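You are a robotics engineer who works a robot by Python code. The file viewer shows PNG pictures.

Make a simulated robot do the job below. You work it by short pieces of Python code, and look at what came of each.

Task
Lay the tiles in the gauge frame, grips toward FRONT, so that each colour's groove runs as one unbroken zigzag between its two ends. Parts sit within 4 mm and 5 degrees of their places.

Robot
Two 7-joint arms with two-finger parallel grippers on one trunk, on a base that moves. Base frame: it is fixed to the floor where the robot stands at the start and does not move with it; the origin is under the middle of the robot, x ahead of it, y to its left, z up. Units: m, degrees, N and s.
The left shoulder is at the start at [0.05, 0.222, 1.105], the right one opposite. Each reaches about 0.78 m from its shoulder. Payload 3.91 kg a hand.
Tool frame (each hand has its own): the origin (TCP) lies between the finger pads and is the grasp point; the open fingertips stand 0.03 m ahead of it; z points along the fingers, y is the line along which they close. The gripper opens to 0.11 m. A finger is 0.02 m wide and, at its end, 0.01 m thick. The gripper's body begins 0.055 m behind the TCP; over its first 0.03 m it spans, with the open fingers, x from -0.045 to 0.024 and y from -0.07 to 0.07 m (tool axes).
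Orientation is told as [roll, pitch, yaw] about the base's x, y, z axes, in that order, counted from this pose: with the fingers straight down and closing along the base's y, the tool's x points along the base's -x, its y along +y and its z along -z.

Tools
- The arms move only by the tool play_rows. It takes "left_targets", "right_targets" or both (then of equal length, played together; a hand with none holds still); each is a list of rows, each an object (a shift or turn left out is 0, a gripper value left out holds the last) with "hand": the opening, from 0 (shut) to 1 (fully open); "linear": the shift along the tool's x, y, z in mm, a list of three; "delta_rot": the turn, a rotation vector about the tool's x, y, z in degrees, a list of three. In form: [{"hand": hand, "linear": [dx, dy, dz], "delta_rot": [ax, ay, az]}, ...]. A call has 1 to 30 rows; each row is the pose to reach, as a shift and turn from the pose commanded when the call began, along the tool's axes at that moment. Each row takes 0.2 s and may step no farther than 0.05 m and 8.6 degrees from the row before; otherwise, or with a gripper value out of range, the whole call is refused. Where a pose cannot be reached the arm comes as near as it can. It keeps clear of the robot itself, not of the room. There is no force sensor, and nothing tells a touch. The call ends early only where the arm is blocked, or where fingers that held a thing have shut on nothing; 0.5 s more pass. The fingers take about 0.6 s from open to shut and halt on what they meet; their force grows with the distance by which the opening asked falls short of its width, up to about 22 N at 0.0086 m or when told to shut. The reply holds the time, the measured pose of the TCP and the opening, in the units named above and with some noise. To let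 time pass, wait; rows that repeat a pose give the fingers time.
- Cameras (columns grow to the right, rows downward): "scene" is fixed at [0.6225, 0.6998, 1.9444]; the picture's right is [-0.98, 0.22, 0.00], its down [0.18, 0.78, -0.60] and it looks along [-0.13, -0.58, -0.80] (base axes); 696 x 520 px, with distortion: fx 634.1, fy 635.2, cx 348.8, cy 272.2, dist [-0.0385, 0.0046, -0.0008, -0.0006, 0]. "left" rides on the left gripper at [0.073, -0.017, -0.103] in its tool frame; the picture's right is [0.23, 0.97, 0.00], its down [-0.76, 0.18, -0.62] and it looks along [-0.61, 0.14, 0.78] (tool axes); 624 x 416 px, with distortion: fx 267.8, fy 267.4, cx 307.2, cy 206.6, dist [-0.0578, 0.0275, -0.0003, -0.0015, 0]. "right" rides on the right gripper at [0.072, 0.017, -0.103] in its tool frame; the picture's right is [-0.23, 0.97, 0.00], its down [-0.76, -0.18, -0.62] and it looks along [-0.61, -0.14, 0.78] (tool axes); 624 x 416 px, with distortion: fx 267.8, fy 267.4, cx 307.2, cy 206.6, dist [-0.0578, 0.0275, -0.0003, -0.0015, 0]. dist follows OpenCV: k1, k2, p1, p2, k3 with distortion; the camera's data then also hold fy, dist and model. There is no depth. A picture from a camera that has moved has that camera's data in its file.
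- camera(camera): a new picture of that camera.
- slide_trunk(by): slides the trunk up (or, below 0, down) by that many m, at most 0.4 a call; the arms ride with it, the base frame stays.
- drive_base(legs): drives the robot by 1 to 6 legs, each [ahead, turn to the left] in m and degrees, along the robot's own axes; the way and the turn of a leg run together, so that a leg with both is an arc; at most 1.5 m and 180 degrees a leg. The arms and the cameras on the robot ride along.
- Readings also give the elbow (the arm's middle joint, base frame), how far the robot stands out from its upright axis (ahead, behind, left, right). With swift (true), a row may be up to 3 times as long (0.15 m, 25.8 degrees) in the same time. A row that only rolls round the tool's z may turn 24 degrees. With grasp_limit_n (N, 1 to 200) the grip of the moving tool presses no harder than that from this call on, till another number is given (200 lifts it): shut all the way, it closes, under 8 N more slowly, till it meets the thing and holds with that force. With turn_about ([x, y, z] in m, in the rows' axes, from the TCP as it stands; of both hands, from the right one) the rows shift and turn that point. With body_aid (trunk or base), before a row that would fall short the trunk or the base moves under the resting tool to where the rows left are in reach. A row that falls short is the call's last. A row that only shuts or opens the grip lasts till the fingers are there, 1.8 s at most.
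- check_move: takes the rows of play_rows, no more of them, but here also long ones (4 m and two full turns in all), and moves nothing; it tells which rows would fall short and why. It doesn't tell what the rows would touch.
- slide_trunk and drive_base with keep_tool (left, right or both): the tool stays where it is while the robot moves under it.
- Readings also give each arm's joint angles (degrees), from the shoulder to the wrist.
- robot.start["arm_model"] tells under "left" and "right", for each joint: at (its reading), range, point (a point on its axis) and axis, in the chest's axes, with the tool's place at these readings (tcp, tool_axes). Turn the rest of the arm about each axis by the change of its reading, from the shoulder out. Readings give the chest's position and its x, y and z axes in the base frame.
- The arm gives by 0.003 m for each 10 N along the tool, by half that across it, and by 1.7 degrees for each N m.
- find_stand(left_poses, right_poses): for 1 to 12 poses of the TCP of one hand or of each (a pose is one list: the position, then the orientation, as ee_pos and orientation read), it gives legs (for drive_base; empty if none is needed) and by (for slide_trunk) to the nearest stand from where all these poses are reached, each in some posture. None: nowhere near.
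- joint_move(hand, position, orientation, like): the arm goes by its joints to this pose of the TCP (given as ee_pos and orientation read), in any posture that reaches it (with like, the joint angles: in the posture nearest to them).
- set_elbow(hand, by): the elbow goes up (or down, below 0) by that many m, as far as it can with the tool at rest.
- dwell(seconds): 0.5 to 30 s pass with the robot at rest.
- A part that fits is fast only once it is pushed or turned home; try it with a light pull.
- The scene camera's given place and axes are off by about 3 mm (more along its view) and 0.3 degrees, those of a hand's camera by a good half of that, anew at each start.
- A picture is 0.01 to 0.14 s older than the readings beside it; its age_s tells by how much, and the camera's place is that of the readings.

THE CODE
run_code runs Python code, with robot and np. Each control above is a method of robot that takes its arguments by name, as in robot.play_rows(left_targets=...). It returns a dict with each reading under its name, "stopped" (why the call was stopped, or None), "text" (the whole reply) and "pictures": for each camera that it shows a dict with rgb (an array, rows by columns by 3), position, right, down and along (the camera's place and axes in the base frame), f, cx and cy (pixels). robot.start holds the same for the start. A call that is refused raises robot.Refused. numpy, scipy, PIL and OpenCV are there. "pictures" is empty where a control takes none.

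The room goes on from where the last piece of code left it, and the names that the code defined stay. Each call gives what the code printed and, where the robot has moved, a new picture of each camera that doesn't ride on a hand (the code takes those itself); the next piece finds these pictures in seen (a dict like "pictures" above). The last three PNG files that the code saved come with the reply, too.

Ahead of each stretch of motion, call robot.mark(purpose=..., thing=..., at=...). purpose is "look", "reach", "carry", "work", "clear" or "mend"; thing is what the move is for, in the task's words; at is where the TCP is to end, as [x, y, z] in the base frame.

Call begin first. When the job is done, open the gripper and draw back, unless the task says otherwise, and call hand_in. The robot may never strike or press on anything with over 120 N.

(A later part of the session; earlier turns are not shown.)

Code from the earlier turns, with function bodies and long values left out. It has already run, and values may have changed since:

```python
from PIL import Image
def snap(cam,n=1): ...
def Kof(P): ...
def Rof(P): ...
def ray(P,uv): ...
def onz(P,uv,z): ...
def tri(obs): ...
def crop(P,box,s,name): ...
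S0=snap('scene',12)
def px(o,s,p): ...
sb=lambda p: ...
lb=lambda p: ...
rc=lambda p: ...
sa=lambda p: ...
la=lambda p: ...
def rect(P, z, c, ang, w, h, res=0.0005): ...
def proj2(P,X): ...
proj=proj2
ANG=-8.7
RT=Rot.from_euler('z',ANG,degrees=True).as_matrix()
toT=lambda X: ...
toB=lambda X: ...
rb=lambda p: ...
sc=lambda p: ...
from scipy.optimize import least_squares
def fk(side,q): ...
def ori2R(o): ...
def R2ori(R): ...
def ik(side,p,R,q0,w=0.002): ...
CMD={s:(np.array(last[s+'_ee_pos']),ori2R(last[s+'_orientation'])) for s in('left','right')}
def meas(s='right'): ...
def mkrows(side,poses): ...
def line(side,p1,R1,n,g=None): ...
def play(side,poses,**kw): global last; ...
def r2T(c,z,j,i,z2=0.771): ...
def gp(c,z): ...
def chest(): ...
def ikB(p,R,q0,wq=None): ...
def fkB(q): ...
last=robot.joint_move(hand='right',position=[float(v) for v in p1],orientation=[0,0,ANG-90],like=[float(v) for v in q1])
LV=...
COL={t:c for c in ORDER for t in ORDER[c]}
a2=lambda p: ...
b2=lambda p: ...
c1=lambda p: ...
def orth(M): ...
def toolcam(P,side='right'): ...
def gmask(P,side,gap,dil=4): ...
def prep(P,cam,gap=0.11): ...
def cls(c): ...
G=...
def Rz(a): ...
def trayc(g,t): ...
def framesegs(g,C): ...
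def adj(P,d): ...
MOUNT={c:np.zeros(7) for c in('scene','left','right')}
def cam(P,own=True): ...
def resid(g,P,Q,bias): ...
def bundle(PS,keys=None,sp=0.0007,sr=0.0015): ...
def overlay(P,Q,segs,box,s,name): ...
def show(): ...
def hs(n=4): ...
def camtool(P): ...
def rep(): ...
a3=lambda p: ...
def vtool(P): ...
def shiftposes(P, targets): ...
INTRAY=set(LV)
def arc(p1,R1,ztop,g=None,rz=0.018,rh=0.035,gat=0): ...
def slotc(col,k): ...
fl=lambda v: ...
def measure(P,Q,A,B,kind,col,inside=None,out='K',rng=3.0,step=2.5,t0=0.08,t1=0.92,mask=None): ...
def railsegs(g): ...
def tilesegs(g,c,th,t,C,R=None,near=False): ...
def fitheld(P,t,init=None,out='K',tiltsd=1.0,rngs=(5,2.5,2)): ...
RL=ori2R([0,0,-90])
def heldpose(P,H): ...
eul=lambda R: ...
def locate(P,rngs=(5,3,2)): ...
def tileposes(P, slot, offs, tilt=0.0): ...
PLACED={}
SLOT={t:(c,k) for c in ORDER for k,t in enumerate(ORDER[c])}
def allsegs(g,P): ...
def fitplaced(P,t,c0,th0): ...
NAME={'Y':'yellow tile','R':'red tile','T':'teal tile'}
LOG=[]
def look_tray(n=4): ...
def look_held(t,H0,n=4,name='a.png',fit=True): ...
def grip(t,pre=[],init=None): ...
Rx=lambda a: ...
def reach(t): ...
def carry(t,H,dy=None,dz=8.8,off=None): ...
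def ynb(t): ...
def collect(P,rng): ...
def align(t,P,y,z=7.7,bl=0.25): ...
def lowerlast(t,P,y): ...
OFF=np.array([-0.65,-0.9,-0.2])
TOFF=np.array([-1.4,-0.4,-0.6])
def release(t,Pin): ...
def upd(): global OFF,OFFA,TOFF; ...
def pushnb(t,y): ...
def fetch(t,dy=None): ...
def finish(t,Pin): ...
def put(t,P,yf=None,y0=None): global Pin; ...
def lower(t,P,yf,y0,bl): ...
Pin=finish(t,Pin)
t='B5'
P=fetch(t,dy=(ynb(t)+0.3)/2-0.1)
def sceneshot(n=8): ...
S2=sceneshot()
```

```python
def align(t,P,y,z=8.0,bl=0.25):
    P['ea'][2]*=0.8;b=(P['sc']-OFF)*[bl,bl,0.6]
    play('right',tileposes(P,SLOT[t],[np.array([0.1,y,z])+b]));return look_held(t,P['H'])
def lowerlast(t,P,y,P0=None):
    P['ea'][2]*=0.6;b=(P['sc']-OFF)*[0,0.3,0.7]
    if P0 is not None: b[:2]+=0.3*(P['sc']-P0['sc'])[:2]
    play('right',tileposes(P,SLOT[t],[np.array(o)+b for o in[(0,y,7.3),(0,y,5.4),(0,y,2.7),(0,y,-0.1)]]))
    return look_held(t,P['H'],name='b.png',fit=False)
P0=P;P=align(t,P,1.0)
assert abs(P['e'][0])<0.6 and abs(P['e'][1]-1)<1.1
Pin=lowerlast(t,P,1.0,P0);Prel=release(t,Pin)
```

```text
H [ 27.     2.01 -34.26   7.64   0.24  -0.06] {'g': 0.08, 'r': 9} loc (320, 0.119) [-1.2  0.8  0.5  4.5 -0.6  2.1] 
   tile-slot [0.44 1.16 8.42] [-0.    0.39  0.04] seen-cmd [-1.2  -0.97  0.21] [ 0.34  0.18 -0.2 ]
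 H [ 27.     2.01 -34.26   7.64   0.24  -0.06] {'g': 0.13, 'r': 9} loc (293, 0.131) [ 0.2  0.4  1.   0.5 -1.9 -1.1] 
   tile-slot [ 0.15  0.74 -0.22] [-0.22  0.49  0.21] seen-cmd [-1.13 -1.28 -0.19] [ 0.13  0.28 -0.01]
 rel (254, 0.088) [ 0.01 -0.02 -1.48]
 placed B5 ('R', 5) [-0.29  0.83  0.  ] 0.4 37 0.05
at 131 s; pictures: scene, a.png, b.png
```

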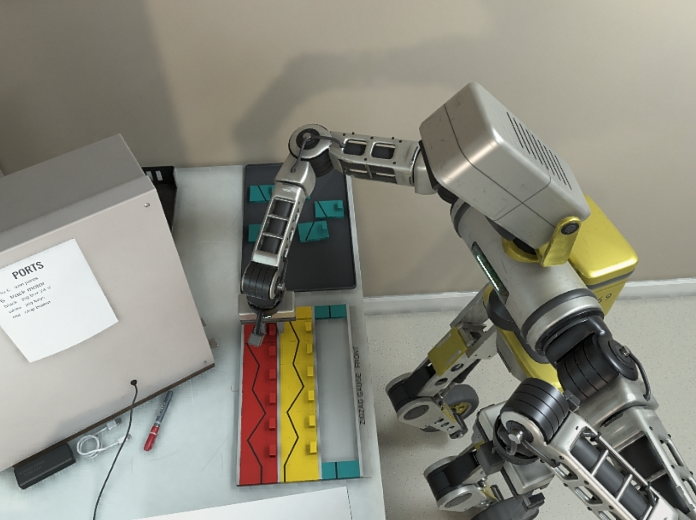

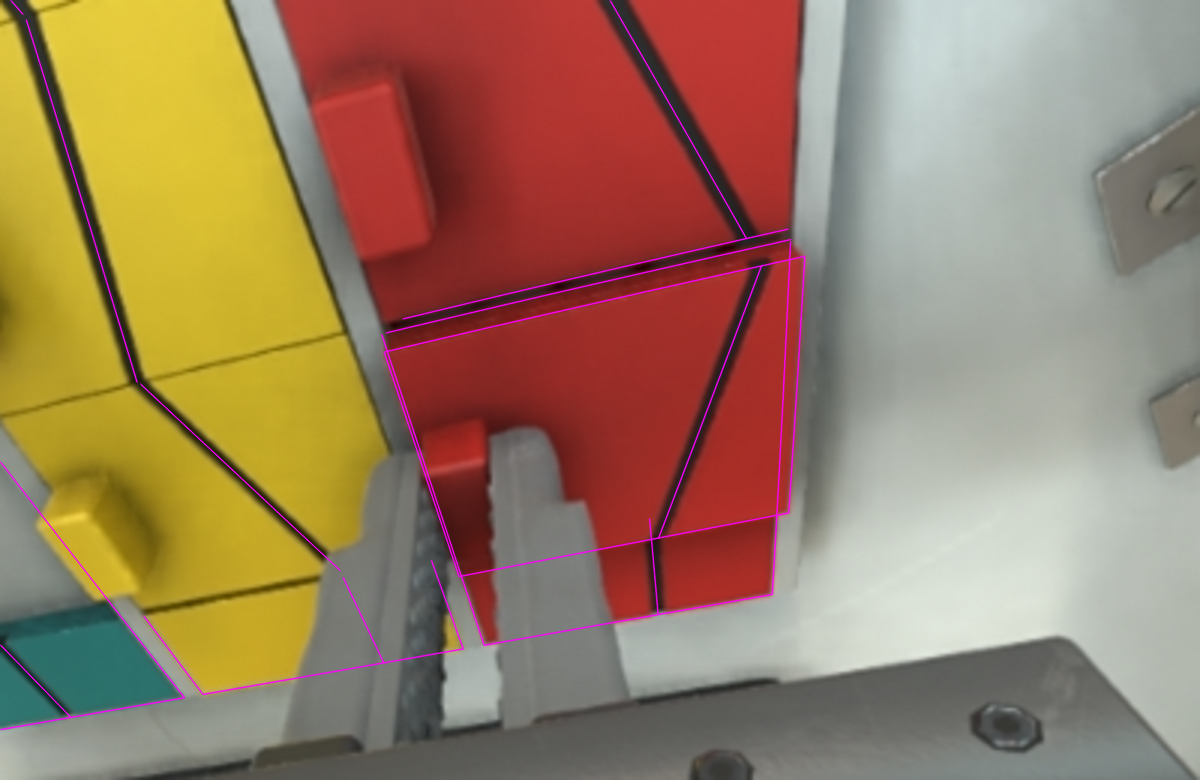

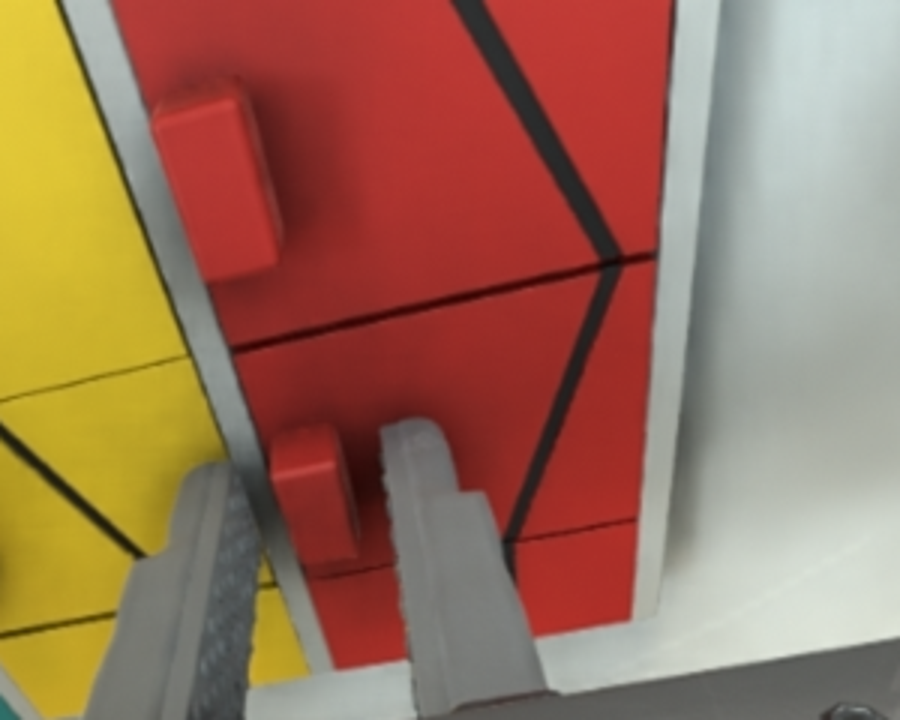

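```python
TD={t:np.zeros(3) for t in LV};TD['M1']=np.array([-0.040,-0.063,7.])
def trayc(g,t): return np.array([g['tx']+TD[t][0],g['ty']+TD[t][1],g['tz']])+Rz(g['tth'])@np.array([{'B':1,'M':0,'F':-1}[t[0]]*g['px'],-int(t[1])*g['py'],0])
_all=allsegs
def allsegs(g,P):
    Q=dict(P);Q['tiles']=set();o=_all(g,Q);C=toT(P['position'])
    for t in P.get('tiles',LV):
        for k,v in tilesegs(g,trayc(g,t),g['tth']+TD[t][2],t,C).items(): o[t,k]=v
    return o
def fittray(P,t,rngs=(3,2)):
    Q=cam(P);C=toT(Q['position']);x=np.zeros(3)
    S=lambda x:tilesegs(G,trayc(G,t)+[x[0],x[1],0],G['tth']+TD[t][2]+x[2],t,C)
    for rng in rngs:
        obs={}
        for k,(A,B,kind,ins) in S(x).items():
            m=measure(P,Q,A,B,kind,COL[t],ins,'K',rng,step=1.2) if k!='ls' else None
            if m is not None: obs[k]=m
        if not obs: return None,{}
        def f(x):
            s=S(x);return np.concatenate([((proj(Q,toB(s[k][0]+(s[k][1]-s[k][0])*m[:,:1]))-m[:,1:3])*m[:,3:5]).sum(1)+MOUNT[P['cam']][6]*m[:,5] if k in s else np.zeros(len(m)) for k,m in obs.items()]+[0.3*x/[.003,.003,3]])
        x=least_squares(f,x,loss='soft_l1',f_scale=.3,x_scale=[.001,.001,1]).x
    return x,{k:len(m) for k,m in obs.items()}
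def checktray():
    S=sceneshot(5);o={}
    for t in sorted(INTRAY):
        x,n=fittray(S,t);o[t]=x;print('  tray',t,None if x is None else (x*[1e3,1e3,1]).round(1),n)
    return o
o=checktray();TD['M1']+=o['M1'];print(TD['M1'])
```

```text
tray B0 None {}
  tray B2 [-0.1 -0.9  0.1] {'b': 14, 'r': 9}
  tray B4 [-0.1 -0.  -0.1] {'g': 13, 'b': 12, 'r': 19}
  tray F3 [-0.2 -0.3  0.6] {'g': 13, 'f': 13, 'r': 22}
  tray M1 [ 0.3 -1.3 -1.5] {'g': 15, 'f': 14, 'r': 18}
  tray M4 None {}
[-0.0397 -0.0643  5.4698]
at 131 s; pictures: none, as the robot has not moved
```

```python
def reach(t):
    lean=8 if t[1]=='5' else 0;M=Rx(-lean);Z=Rz(TD[t][2])
    o=np.array([-0.027,0.004,0.0339]) if lean else np.array([-0.027,0.0005,0.033])
    tp=trayc(G,t)+Z@o
    ps=arc(toB(tp-TOFF/1000),RT@Rz(G['tth'])@Z@M@RL,0.842)
    c=robot.check_move(right_targets=mkrows('right',ps))['text'];assert 'every row' in c,c
    robot.mark(purpose='reach',thing=NAME[COL[t]],at=fl(toB(tp)))
    play('right',ps);show()
    P=look_tray(only=t if len(INTRAY)<2 or t=='M1' else None);P['e']=(vtool(P)[0]-tp)*1000;print(' off grasp',P['e'].round(2));P['H0']=np.r_[-M.T@o,lean,0,0]
    overlay(P,cam(P),allsegs(G,P).values(),(150,0,550,260),2,'c.png');assert P['st'][0]>70 and P['st'][1]<0.25;return P
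def look_tray(n=4,only=None):
    P=hs(n);P['tiles']={only} if only else set(INTRAY)-{'M1'};st=P['st']=locate(P);p,R=vtool(P)
    e=(p-toT(P['cmd'][0]))*1000;ea=eul(R@P['cmd'][1].T@RT)
    if not only: LOG.append((p,e,ea))
    print(' loc',st[:2],st[2].round(1),'seen',p,'seen-cmd',e.round(2),ea.round(2));return P
t='F3';P=fetch(t);o=checktray()
```

```text
t 134.4 meas [ 0.4527 -0.2951  0.8027] [0.1, 0.2, -98.7] cmd [ 0.455  -0.2948  0.8045] [  0.     0.   -98.77] gap 0.026 q [85.5, 118.5, -112.0, 116.3, -99.9, 65.8, -73.9] elb [ 0.197 -0.352  1.117] chest [0.1472, 0.1232, 1.1107]
 loc (268, 0.102) [ 0.2  0.   0.2  1.3  0.4 -0.8] seen [ 0.4525 -0.2945  0.8029] seen-cmd [-2.48  0.28 -1.55] [ 0.34 -0.1   0.15]
 off grasp [-0.33  0.72 -0.92]
 gripped F3 0.011 [ 26.9   -1.35 -31.81  -0.33   0.2   -0.18] {'g': 40, 'b': 40, 'f': 9, 'ls': 38, 'r': 18} 0.06
t 139.3 meas [0.4674 0.3236 0.8133] [0.2, 0.0, -98.6] cmd [0.4682 0.3243 0.8144] [  0.09  -0.19 -98.41] gap 0.011 q [79.3, 1.1, -97.9, 86.4, -100.4, 81.4, 13.5] elb [0.518 0.043 1.05 ] chest [0.1477, 0.1217, 1.1088]
 H [ 26.98  -1.45 -31.91  -0.34   0.51  -0.18] {'g': 0.09, 'r': 0.11} loc (334, 0.115) [ 0.1 -0.1  1.  -1.4 -0.1 -0.5] 
   tile-slot [ 0.67 -2.58  9.32] [-0.3   0.43 -0.06] seen-cmd [-0.7  -1.46 -0.44] [ 0.22  0.   -0.24]
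  tray B0 [ 0.  -0.3 -0. ] {'g': 18, 'b': 15, 'r': 23}
  tray B2 [-0.2 -0.6 -0.1] {'g': 15, 'b': 14, 'r': 22}
  tray B4 [-0.  -0.  -0.2] {'g': 13, 'b': 12, 'r': 21}
  tray M1 None {}
  tray M4 [ 0.1 -0.3  0.1] {'g': 14, 'b': 12, 'r': 21}
at 139 s; pictures: scene, c.png, a.png
```

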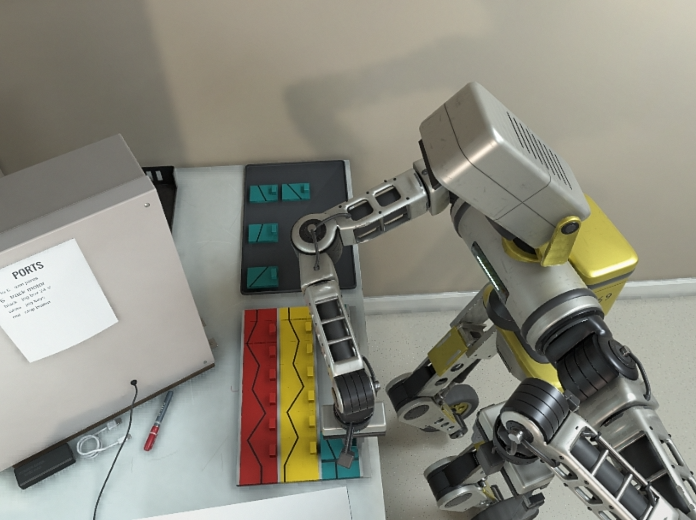

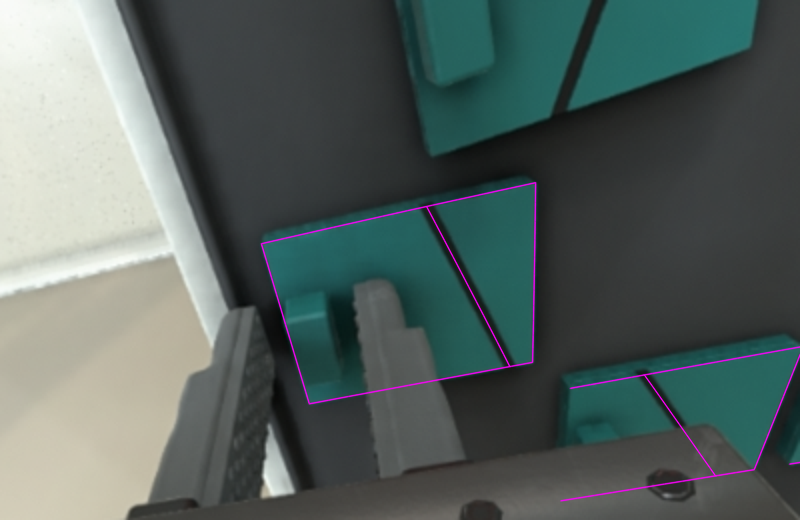

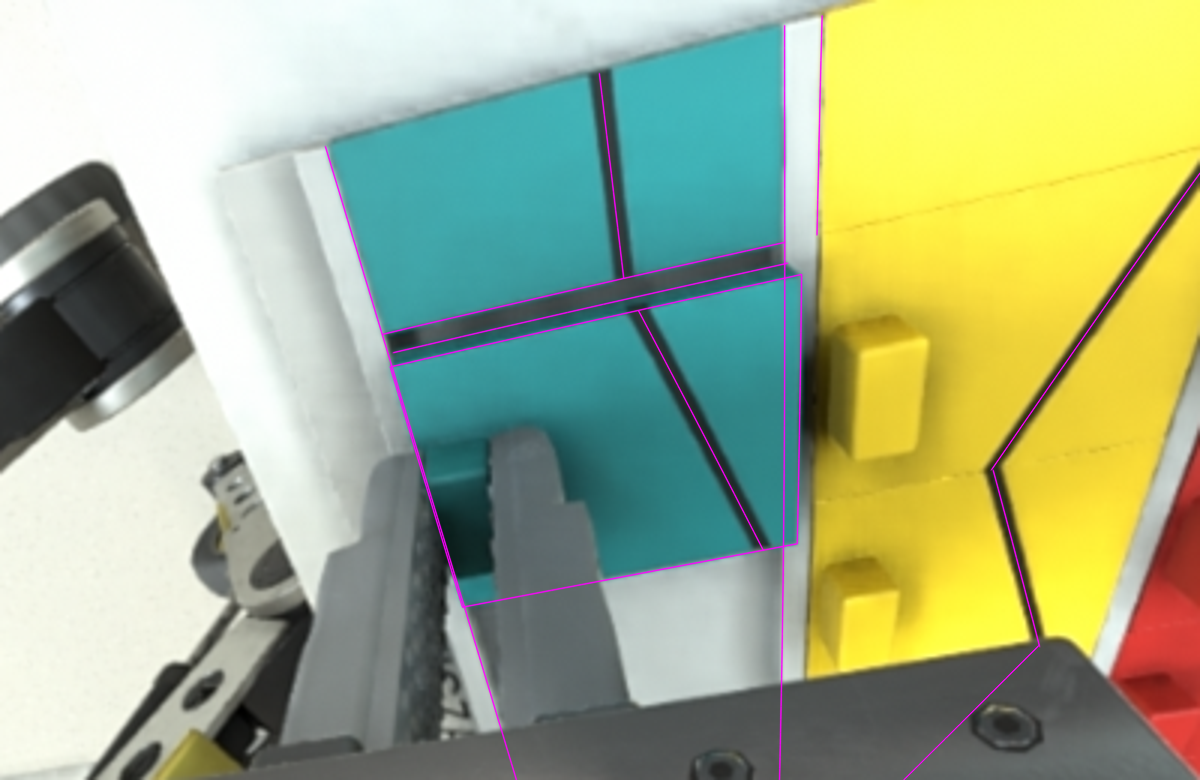

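```python
def put(t,P,yf=None,y0=None):
    k=SLOT[t][1];y0=ynb(t)-1.2 if y0 is None else y0
    yf=max(ynb(t)+0.35,0.2+0.45*k) if yf is None else yf
    for i in range(3):
        assert P['st'][0]>90 and P['st'][1]<0.3 and P['chk']['g']<0.3 and P['e'][2]>6.0 and abs(P['e'][0])<3,'bad fit'
        if abs(P['e'][0])<0.8 and abs(P['ea'][2])<0.5 and abs(P['e'][1]-y0)<2.2: break
        P['ea'][2]*=0.7;b=(P['sc']-OFF)*[0.4*(i==0),0.2,0.6]
        play('right',tileposes(P,SLOT[t],[np.array([0,y0,8.3])+b]));P=look_held(t,P['H'])
    else: raise RuntimeError('not aligned')
    global Pin
    pushnb(t,yf)
    Pin=lower(t,P,yf,y0,bl=(0.4,0.3,0.8) if i==0 else (0.1,0.2,0.8))
    if 1.8<Pin['e'][2]<3.2 and Pin['chk']['g']<0.4: Pin=finish(t,Pin)
    return release(t,Pin)
def stillthere(t):
    x,n=fittray(sceneshot(4),t);print('  next',t,x,n);assert x is not None and np.abs(x[:2]).max()<0.002 and len(n)>=2
Prel=put(t,P)
t='B0';stillthere(t);P=fetch(t)
```

```text
H [ 26.98  -1.45 -31.91  -0.34   0.51  -0.18] {'g': 0.08, 'r': 0.09} loc (272, 0.123) [ 0.8  0.5  0.7 -0.7 -0.3  0.2] 
   tile-slot [ 0.05 -0.27  0.01] [-0.26  0.39 -0.11] seen-cmd [-0.89 -1.75 -0.41] [ 0.27 -0.03 -0.33]
 rel (266, 0.125) [-0.09  0.33 -1.15]
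 placed F3 ('T', 0) [0.1  0.15 0.  ] 0.06 63 0.04
  next B0 [ 0.     -0.0003 -0.0165] {'g': 18, 'b': 15, 'r': 23}
t 144.6 meas [ 0.6212 -0.0947  0.805 ] [0.2, -0.1, -98.6] cmd [ 0.6187 -0.0958  0.8048] [  0.     0.   -98.77] gap 0.0261 q [81.3, 71.4, -101.3, 102.0, -97.3, 71.4, -41.3] elb [ 0.426 -0.288  1.089] chest [0.1477, 0.1216, 1.1086]
 loc (134, 0.078) [-0.9 -0.6  1.3  1.6 -0.6 -1. ] seen [ 0.6194 -0.096   0.8038] seen-cmd [ 0.64 -0.2  -1.  ] [ 0.08 -0.21  0.22]
 off grasp [ 2.66  0.39 -0.02]
Traceback (most recent call last):
  File "code52", line 19, in <module>
    t='B0';stillthere(t);P=fetch(t)
                           ~~~~~^^^
  File "code43", line 3, in fetch
    upd();P=reach(t);assert abs(P['e'][0])<2.6 and abs(P['e'][1])<3 and -2.2<P['e'][2]<3.5,'off grasp'
                            ^^^^^^^^^^^^^^^^^^^^^^^^^^^^^^^^^^^^^^^^^^^^^^^^^^^^^^^^^^^^^^
AssertionError: off grasp
at 145 s; pictures: scene, b.png, c.png
```

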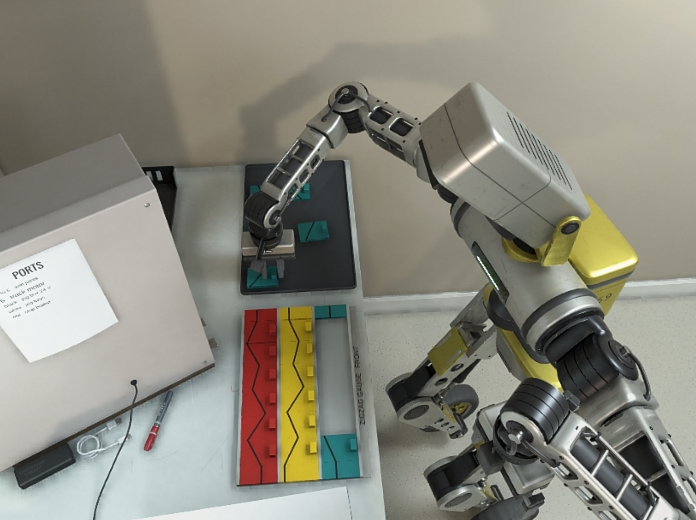

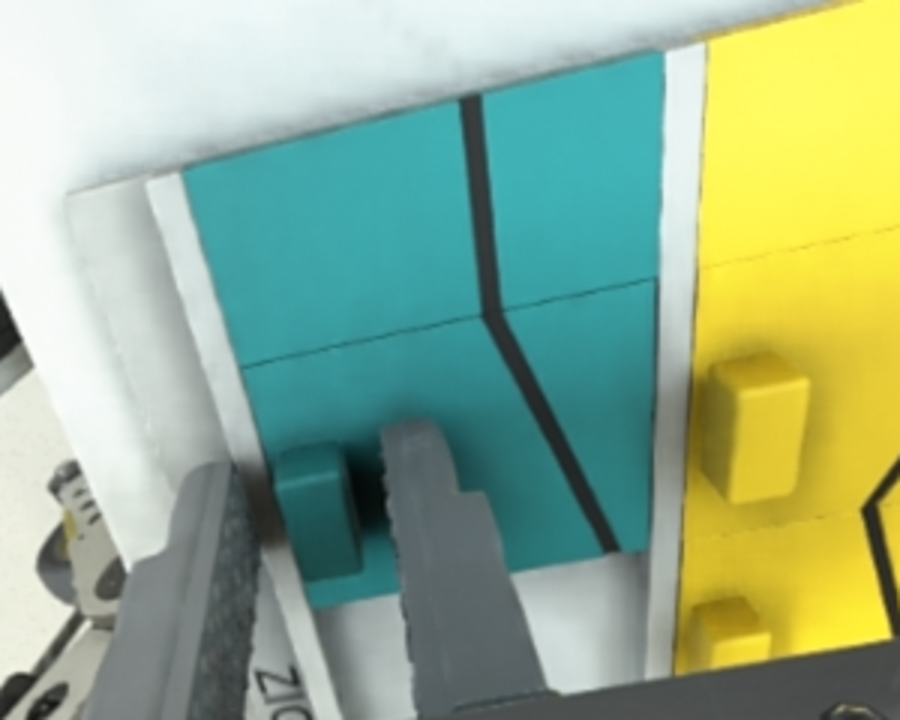

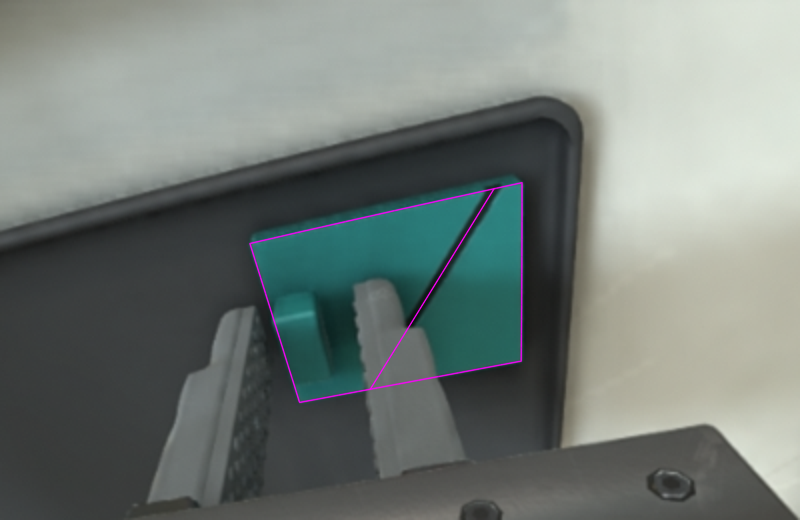

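```python
LOG.pop()
def fetch(t,dy=None):
    upd();P=reach(t);assert abs(P['e'][0])<3.8 and abs(P['e'][1])<3.2 and -2.4<P['e'][2]<3.5,'off grasp'
    H=grip(t,init=P['H0']);upd();return carry(t,H,dy=ynb(t)-1.6 if dy is None else dy,dz=9.3)
H=grip(t,init=P['H0']);upd();P=carry(t,H,dy=ynb(t)-1.6,dz=9.3)
```

```text
Traceback (most recent call last):
  File "code53", line 6, in <module>
    H=grip(t,init=P['H0']);upd();P=carry(t,H,dy=ynb(t)-1.6,dz=9.3)
                  ~^^^^^^
KeyError: 'H0'
at 145 s; pictures: none, as the robot has not moved
```

```python
H=grip(t);upd();P=carry(t,H,dy=ynb(t)-1.6,dz=9.3)
```

```text
gripped B0 0.011 [ 26.8   -1.34 -32.96   0.01   0.04  -0.15] {'g': 28, 'b': 40, 'f': 9, 'ls': 38, 'r': 20} 0.07
t 148.6 meas [0.4691 0.2677 0.8151] [0.1, -0.1, -98.6] cmd [0.468  0.2709 0.8155] [  0.06  -0.2  -98.42] gap 0.011 q [79.9, 11.4, -98.8, 99.3, -101.8, 81.2, 16.1] elb [ 0.531 -0.011  1.053] chest [0.1477, 0.1217, 1.1088]
 H [ 26.54  -0.9  -31.83   0.71   0.52  -0.15] {'g': 0.13, 'r': 0.12} loc (234, 0.076) [ 0.4 -0.2  1.8 -1.5  0.6  1.4] 
   tile-slot [ 1.27 -2.9  10.  ] [ 0.65  0.26 -0.06] seen-cmd [ 0.36 -3.11 -1.02] [ 0.14 -0.19 -0.28]
at 149 s; pictures: scene, a.png
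```

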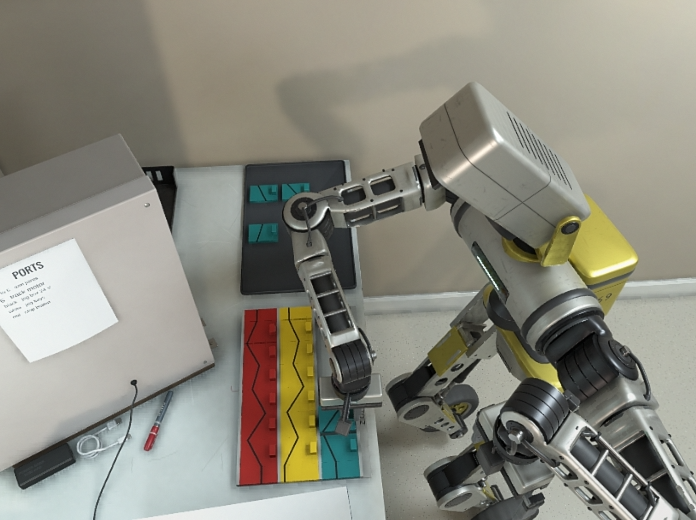

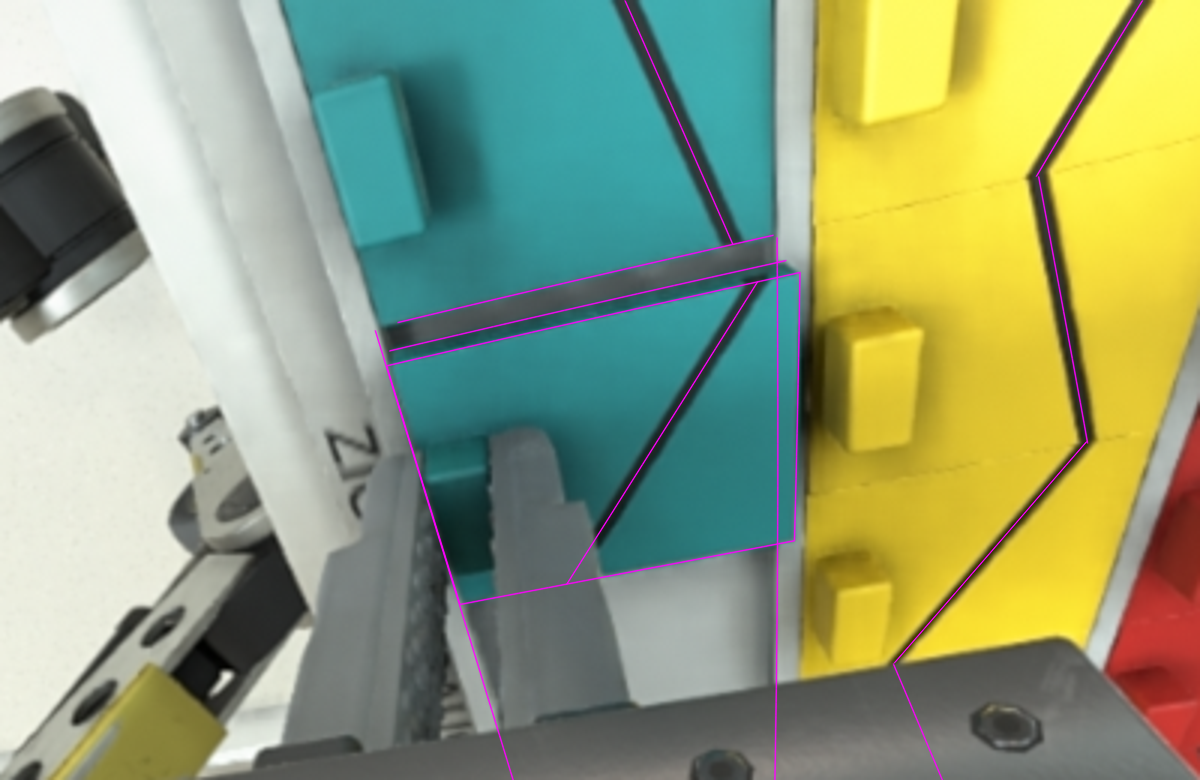

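```python
_lh=look_held
def look_held(t,H0,n=4,name='a.png',fit=True):
    P=_lh(t,H0,n,name,fit)
    if fit and (abs(P['H'][0]-0.02697)>0.00015 or abs(P['H'][2]-H0[2])>0.0006):
        H1=np.array(H0);H1[0]=0.02695;P2=_lh(t,H1,n,'b.png',False)
        if P2['chk']['g']<0.3: return P2
    return P
P=look_held(t,H);del LOG[-2:]
Prel=put(t,P)
t='M4';stillthere(t);P=fetch(t)
```

```text
H [ 26.53  -0.9  -31.83   0.7    0.46  -0.14] {'g': 0.14, 'r': 0.11} loc (234, 0.078) [ 0.4 -0.2  1.8 -1.6  0.7  1.5] 
   tile-slot [ 1.27 -2.9   9.97] [ 0.64  0.21 -0.05] seen-cmd [ 0.37 -3.12 -1.05] [ 0.14 -0.19 -0.28]
 H [ 26.95  -1.34 -32.96   0.01   0.04  -0.15] {'g': 0.07, 'r': 0.06} loc (234, 0.077) [ 0.4 -0.2  1.8 -1.6  0.6  1.5] 
   tile-slot [ 1.69 -3.34  8.86] [-0.05 -0.22 -0.07] seen-cmd [ 0.36 -3.11 -1.03] [ 0.14 -0.19 -0.28]
 H [ 26.91  -1.47 -33.1   -0.08   0.33  -0.18] {'g': 0.06, 'r': 0.11} loc (231, 0.065) [ 0.9  0.7  1.1 -0.9  0.1  1.8] 
   tile-slot [ 0.62 -1.35  7.94] [-0.18  0.18 -0.12] seen-cmd [ 0.52 -2.85 -0.87] [ 0.1  -0.1  -0.35]
 H [ 26.91  -1.47 -33.1   -0.08   0.33  -0.18] {'g': 0.05, 'r': 0.11} loc (183, 0.081) [ 0.3  0.5  1.8 -2.5  0.7  2.3] 
   tile-slot [ 0.5   0.48 -0.28] [-0.34  0.07 -0.21] seen-cmd [ 0.8  -2.54 -0.79] [-0.06 -0.21 -0.51]
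 rel (180, 0.078) [-0.41  1.31  0.23]
 placed B0 ('T', 1) [0.18 0.67 0.  ] -0.11 43 0.04
  next M4 [ 0.0001 -0.0002  0.0228] {'g': 13, 'b': 12, 'r': 21}
t 155.3 meas [ 0.5359 -0.3615  0.8058] [0.1, 0.0, -98.6] cmd [ 0.5355 -0.3601  0.8051] [  0.     0.   -98.77] gap 0.0262 q [83.8, 104.7, -106.9, 90.9, -88.7, 67.0, -87.6] elb [ 0.267 -0.351  1.109] chest [0.1473, 0.1226, 1.107]
 loc (278, 0.08) [-1.   0.1  0.8  0.4 -0.8 -1.8] seen [ 0.5338 -0.36    0.8051] seen-cmd [-1.68  0.13  0.  ] [ 0.07 -0.    0.19]
 off grasp [-0.73  1.69  1.23]
 gripped M4 0.0107 [ 26.87  -2.08 -34.1   -0.22   0.2   -0.18] {'g': 40, 'b': 40, 'f': 9, 'ls': 26, 'r': 17} 0.09
t 159.9 meas [0.4691 0.2209 0.8161] [0.0, -0.3, -98.3] cmd [0.467  0.2184 0.8167] [ -0.03  -0.15 -98.32] gap 0.0107 q [80.9, 20.6, -100.4, 109.0, -102.6, 80.3, 16.5] elb [ 0.533 -0.056  1.059] chest [0.1476, 0.1221, 1.1102]
 H [ 26.03   0.34 -32.02  -2.38  -1.72   0.39] {'g': 0.1, 'r': 0.18} loc (184, 0.098) [0.9 0.3 0.2 0.7 2.1 0.6] 
   tile-slot [ 1.14  3.55 10.56] [-2.62 -1.87  0.94] seen-cmd [ 1.73  0.27 -1.38] [-0.08 -0.18  0.09]
 H [ 26.95  -2.08 -34.1   -0.22   0.2   -0.18] {'g': 0.08, 'r': 0.11} loc (184, 0.094) [0.9 0.3 0.2 0.5 2.  0.5] 
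   tile-slot [2.08 1.12 8.5 ] [-0.46  0.05  0.37] seen-cmd [ 1.73  0.26 -1.36] [-0.09 -0.18  0.09]
at 160 s; pictures: scene, c.png, a.png, b.png
```

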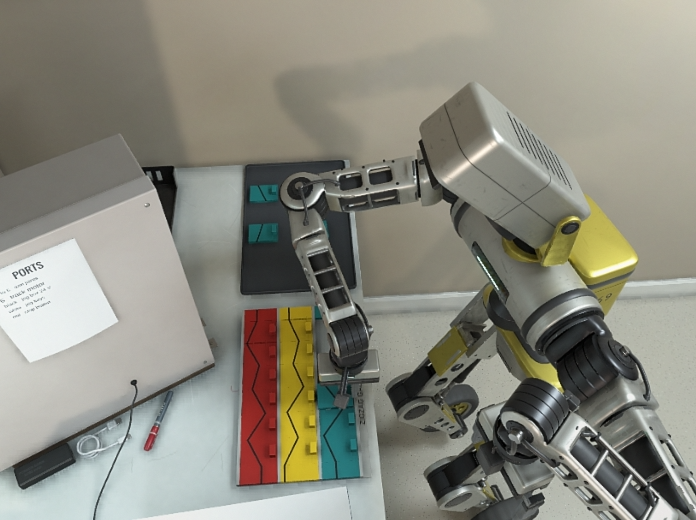

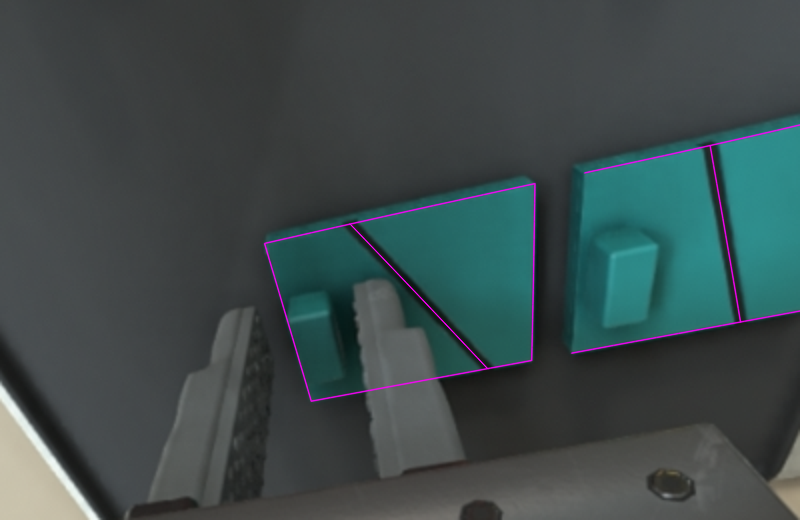

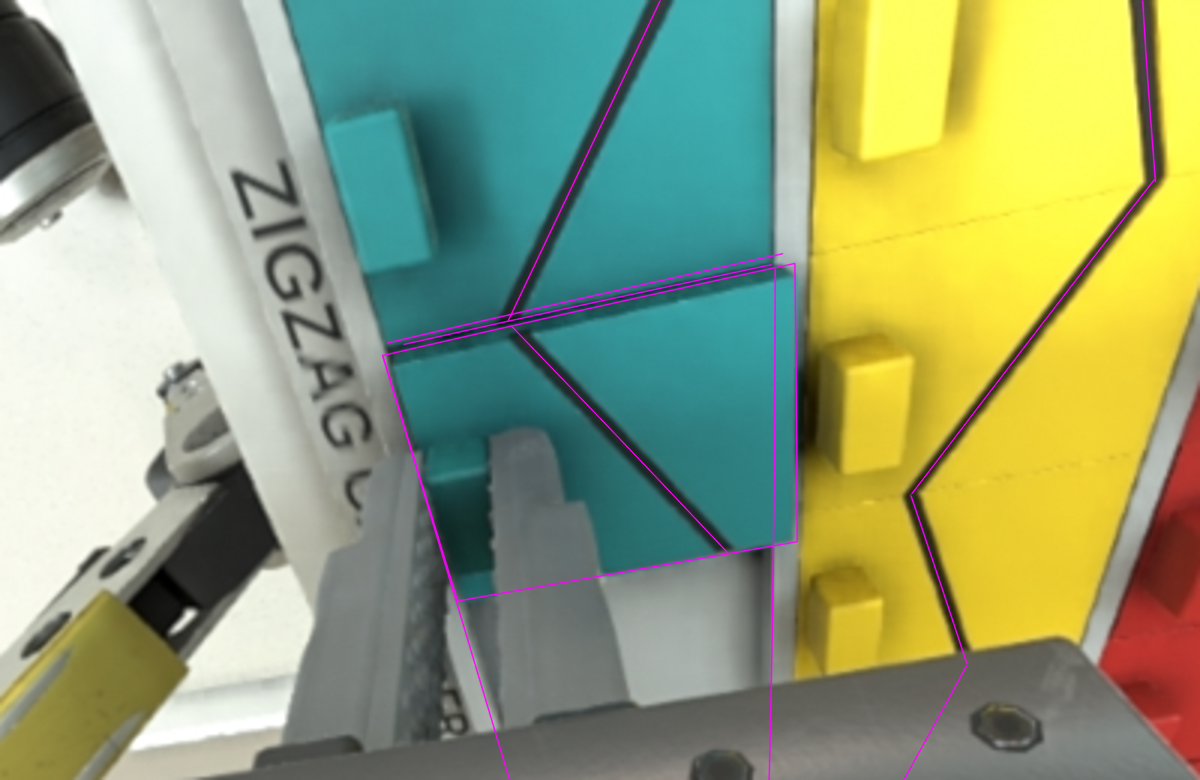

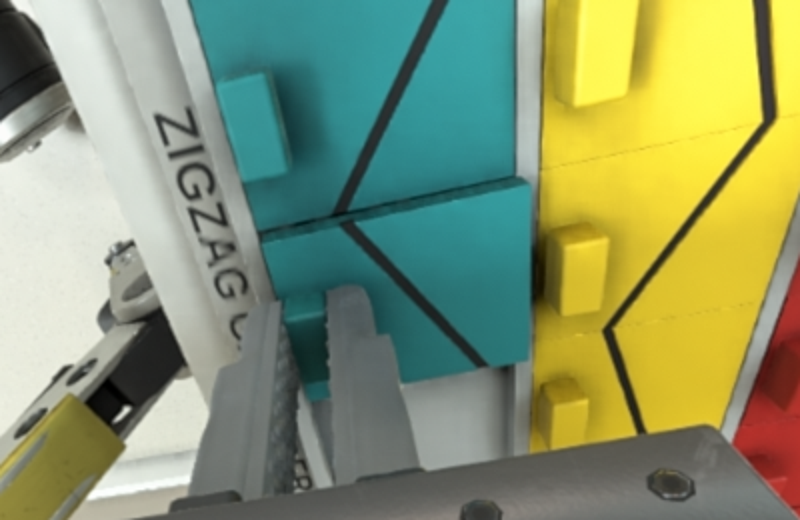

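```python
upd();print(OFF)
Prel=put(t,P,y0=ynb(t)-1.5)
o=checktray()
```

```text
[ 0.7999 -0.7237 -0.9337]
 H [ 27.    -2.33 -34.36  -0.25   0.44  -0.15] {'g': 0.1, 'r': 0.13} loc (220, 0.097) [ 0.6  0.1  1.2  5.9  3.8 -0.4] 
   tile-slot [ 0.22 -1.16  7.68] [-0.14  0.19  0.17] seen-cmd [ 1.46 -0.22 -1.5 ] [ 0.25 -0.28  0.11]
 H [ 27.    -2.33 -34.36  -0.25   0.44  -0.15] {'g': 0.14, 'r': 0.17} loc (174, 0.066) [ 0.9  2.   1.   5.4  4.4 -1.7] 
   tile-slot [-0.26 -1.06  1.29] [-0.2   0.09  0.21] seen-cmd [ 1.07 -2.51  0.29] [ 0.19 -0.38  0.26]
 rel (172, 0.12) [-0.98  1.11 -0.88]
 placed M4 ('T', 2) [-0.02  0.62  0.  ] 0.09 55 0.11
  tray B2 [-0.2 -0.6 -0.2] {'g': 15, 'b': 14, 'r': 22}
  tray B4 [-0.   0.  -0.3] {'g': 13, 'b': 12, 'r': 21}
  tray M1 None {}
at 162 s; pictures: scene, a.png, b.png
```

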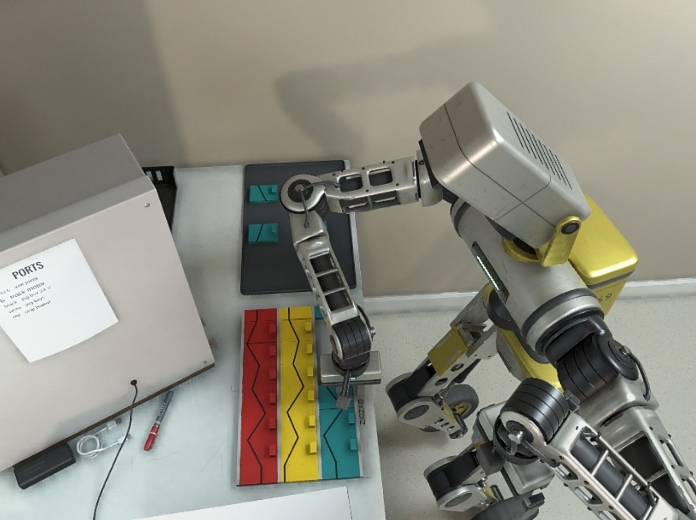

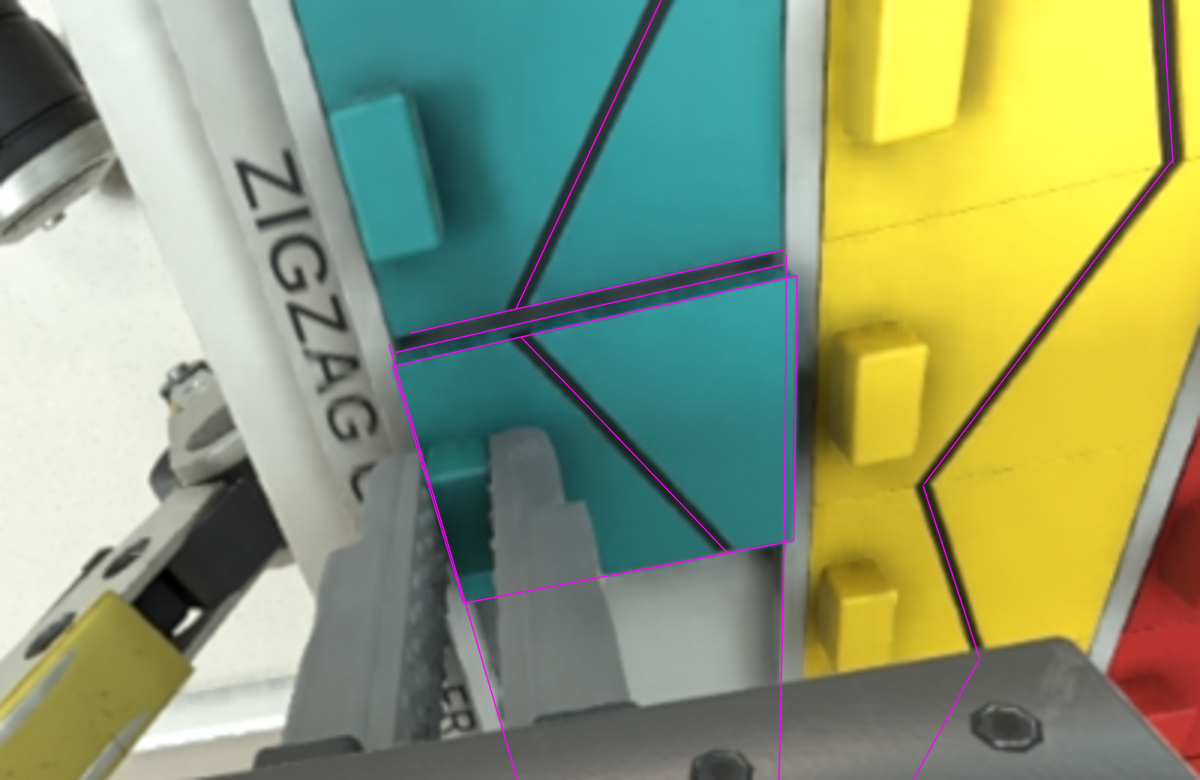

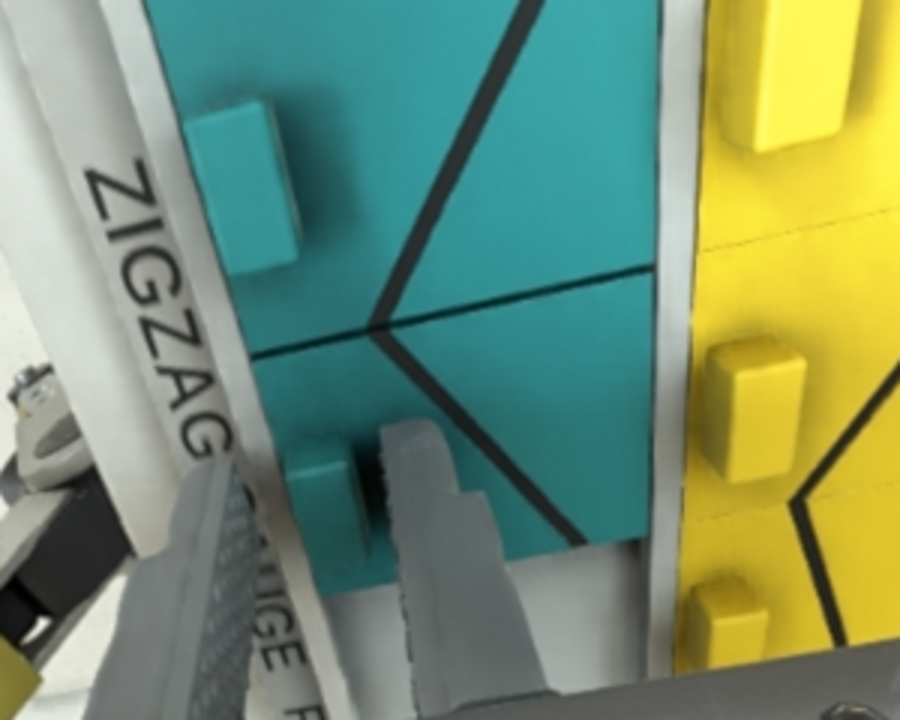

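```python
c,th=PLACED['M4'];PLACED['M4']=(c+[0,-0.0007,0],th)
t='M1';Z=Rz(TD[t][2]);o=np.array([-0.027,0.0005,0.033]);tp=trayc(G,t)+Z@o
TOFF=np.array([-1.0,0,-0.9])
ps=arc(toB(tp+[0,0,0.017]-TOFF/1000),RT@Rz(G['tth'])@Z@RL,0.842)
c=robot.check_move(right_targets=mkrows('right',ps))['text'];assert 'every row' in c,c
robot.mark(purpose='reach',thing='teal tile',at=fl(toB(tp)))
play('right',ps);show()
P=look_tray(only=t);print((vtool(P)[0]-tp)*1000,R2ori(vtool(P)[1]));overlay(P,cam(P),allsegs(G,P).values(),(150,0,550,260),2,'c.png')
```

```text
t 165.4 meas [ 0.4971 -0.2292  0.8208] [0.2, -0.2, -93.2] cmd [ 0.4962 -0.2295  0.8217] [  0.    0.  -93.3] gap 0.0259 q [84.7, 107.5, -106.5, 120.6, -100.1, 70.7, -64.1] elb [ 0.254 -0.353  1.112] chest [0.1476, 0.1221, 1.1101]
 loc (129, 0.07) [-0.6  0.4 -0.2  0.3 -0.1  4.2] seen [ 0.4949 -0.2294  0.821 ] seen-cmd [-1.3  0.1 -0.7] [-0.1  -0.21 -0.03]
[-0.3034  0.1037 17.1965] [  0.1957  -0.1158 -84.6308]
at 165 s; pictures: scene, c.png
```

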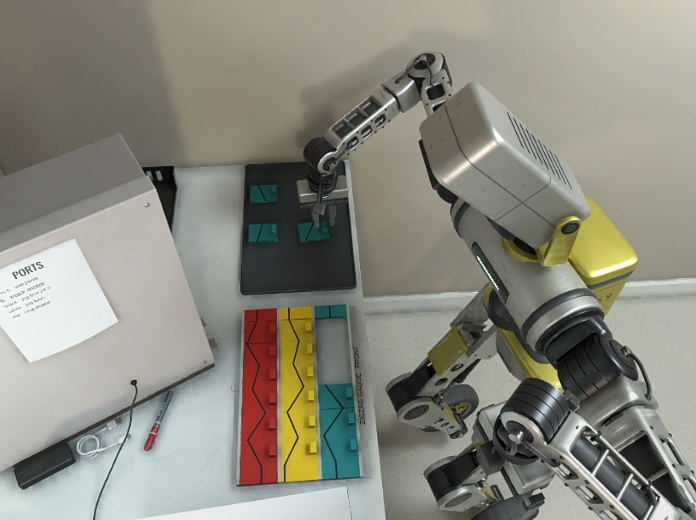

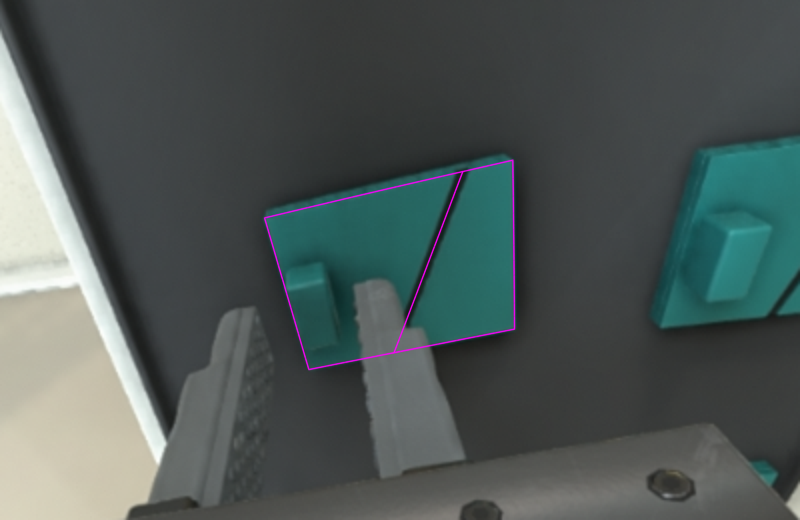

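```python
p,R=CMD['right']
H=grip(t,[(p+[0,0,-d],R,None) for d in(0.008,0.014,0.0172)]);upd();print(OFF)
P=carry(t,H,dy=ynb(t)-2.0,dz=9.5,off=[0.5,-1.2,-0.8])
```

```text
gripped M1 0.0109 [ 26.9   -0.65 -33.86   0.01   0.28   0.19] {'g': 32, 'b': 40, 'f': 10, 'ls': 17, 'r': 19} 0.06
[ 1.0189 -1.1553 -0.6842]
t 170.3 meas [0.4665 0.161  0.8192] [-0.3, 0.0, -98.9] cmd [0.4662 0.1613 0.8169] [ -0.14  -0.12 -98.89] gap 0.0109 q [82.1, 31.8, -102.1, 119.5, -103.8, 79.4, 16.8] elb [ 0.528 -0.119  1.068] chest [0.1465, 0.1232, 1.1064]
 H [ 26.95  -0.84 -34.04  -0.11   0.36   0.05] {'g': 0.1, 'r': 0.08} loc (219, 0.086) [ 1.1 -0.7  0.7  0.1 -3.7 -3. ] 
   tile-slot [-0.96 -0.7  11.57] [-0.15  0.84 -0.24] seen-cmd [-0.22  0.43  1.68] [ 0.08  0.34 -0.18]
at 170 s; pictures: scene, a.png
```

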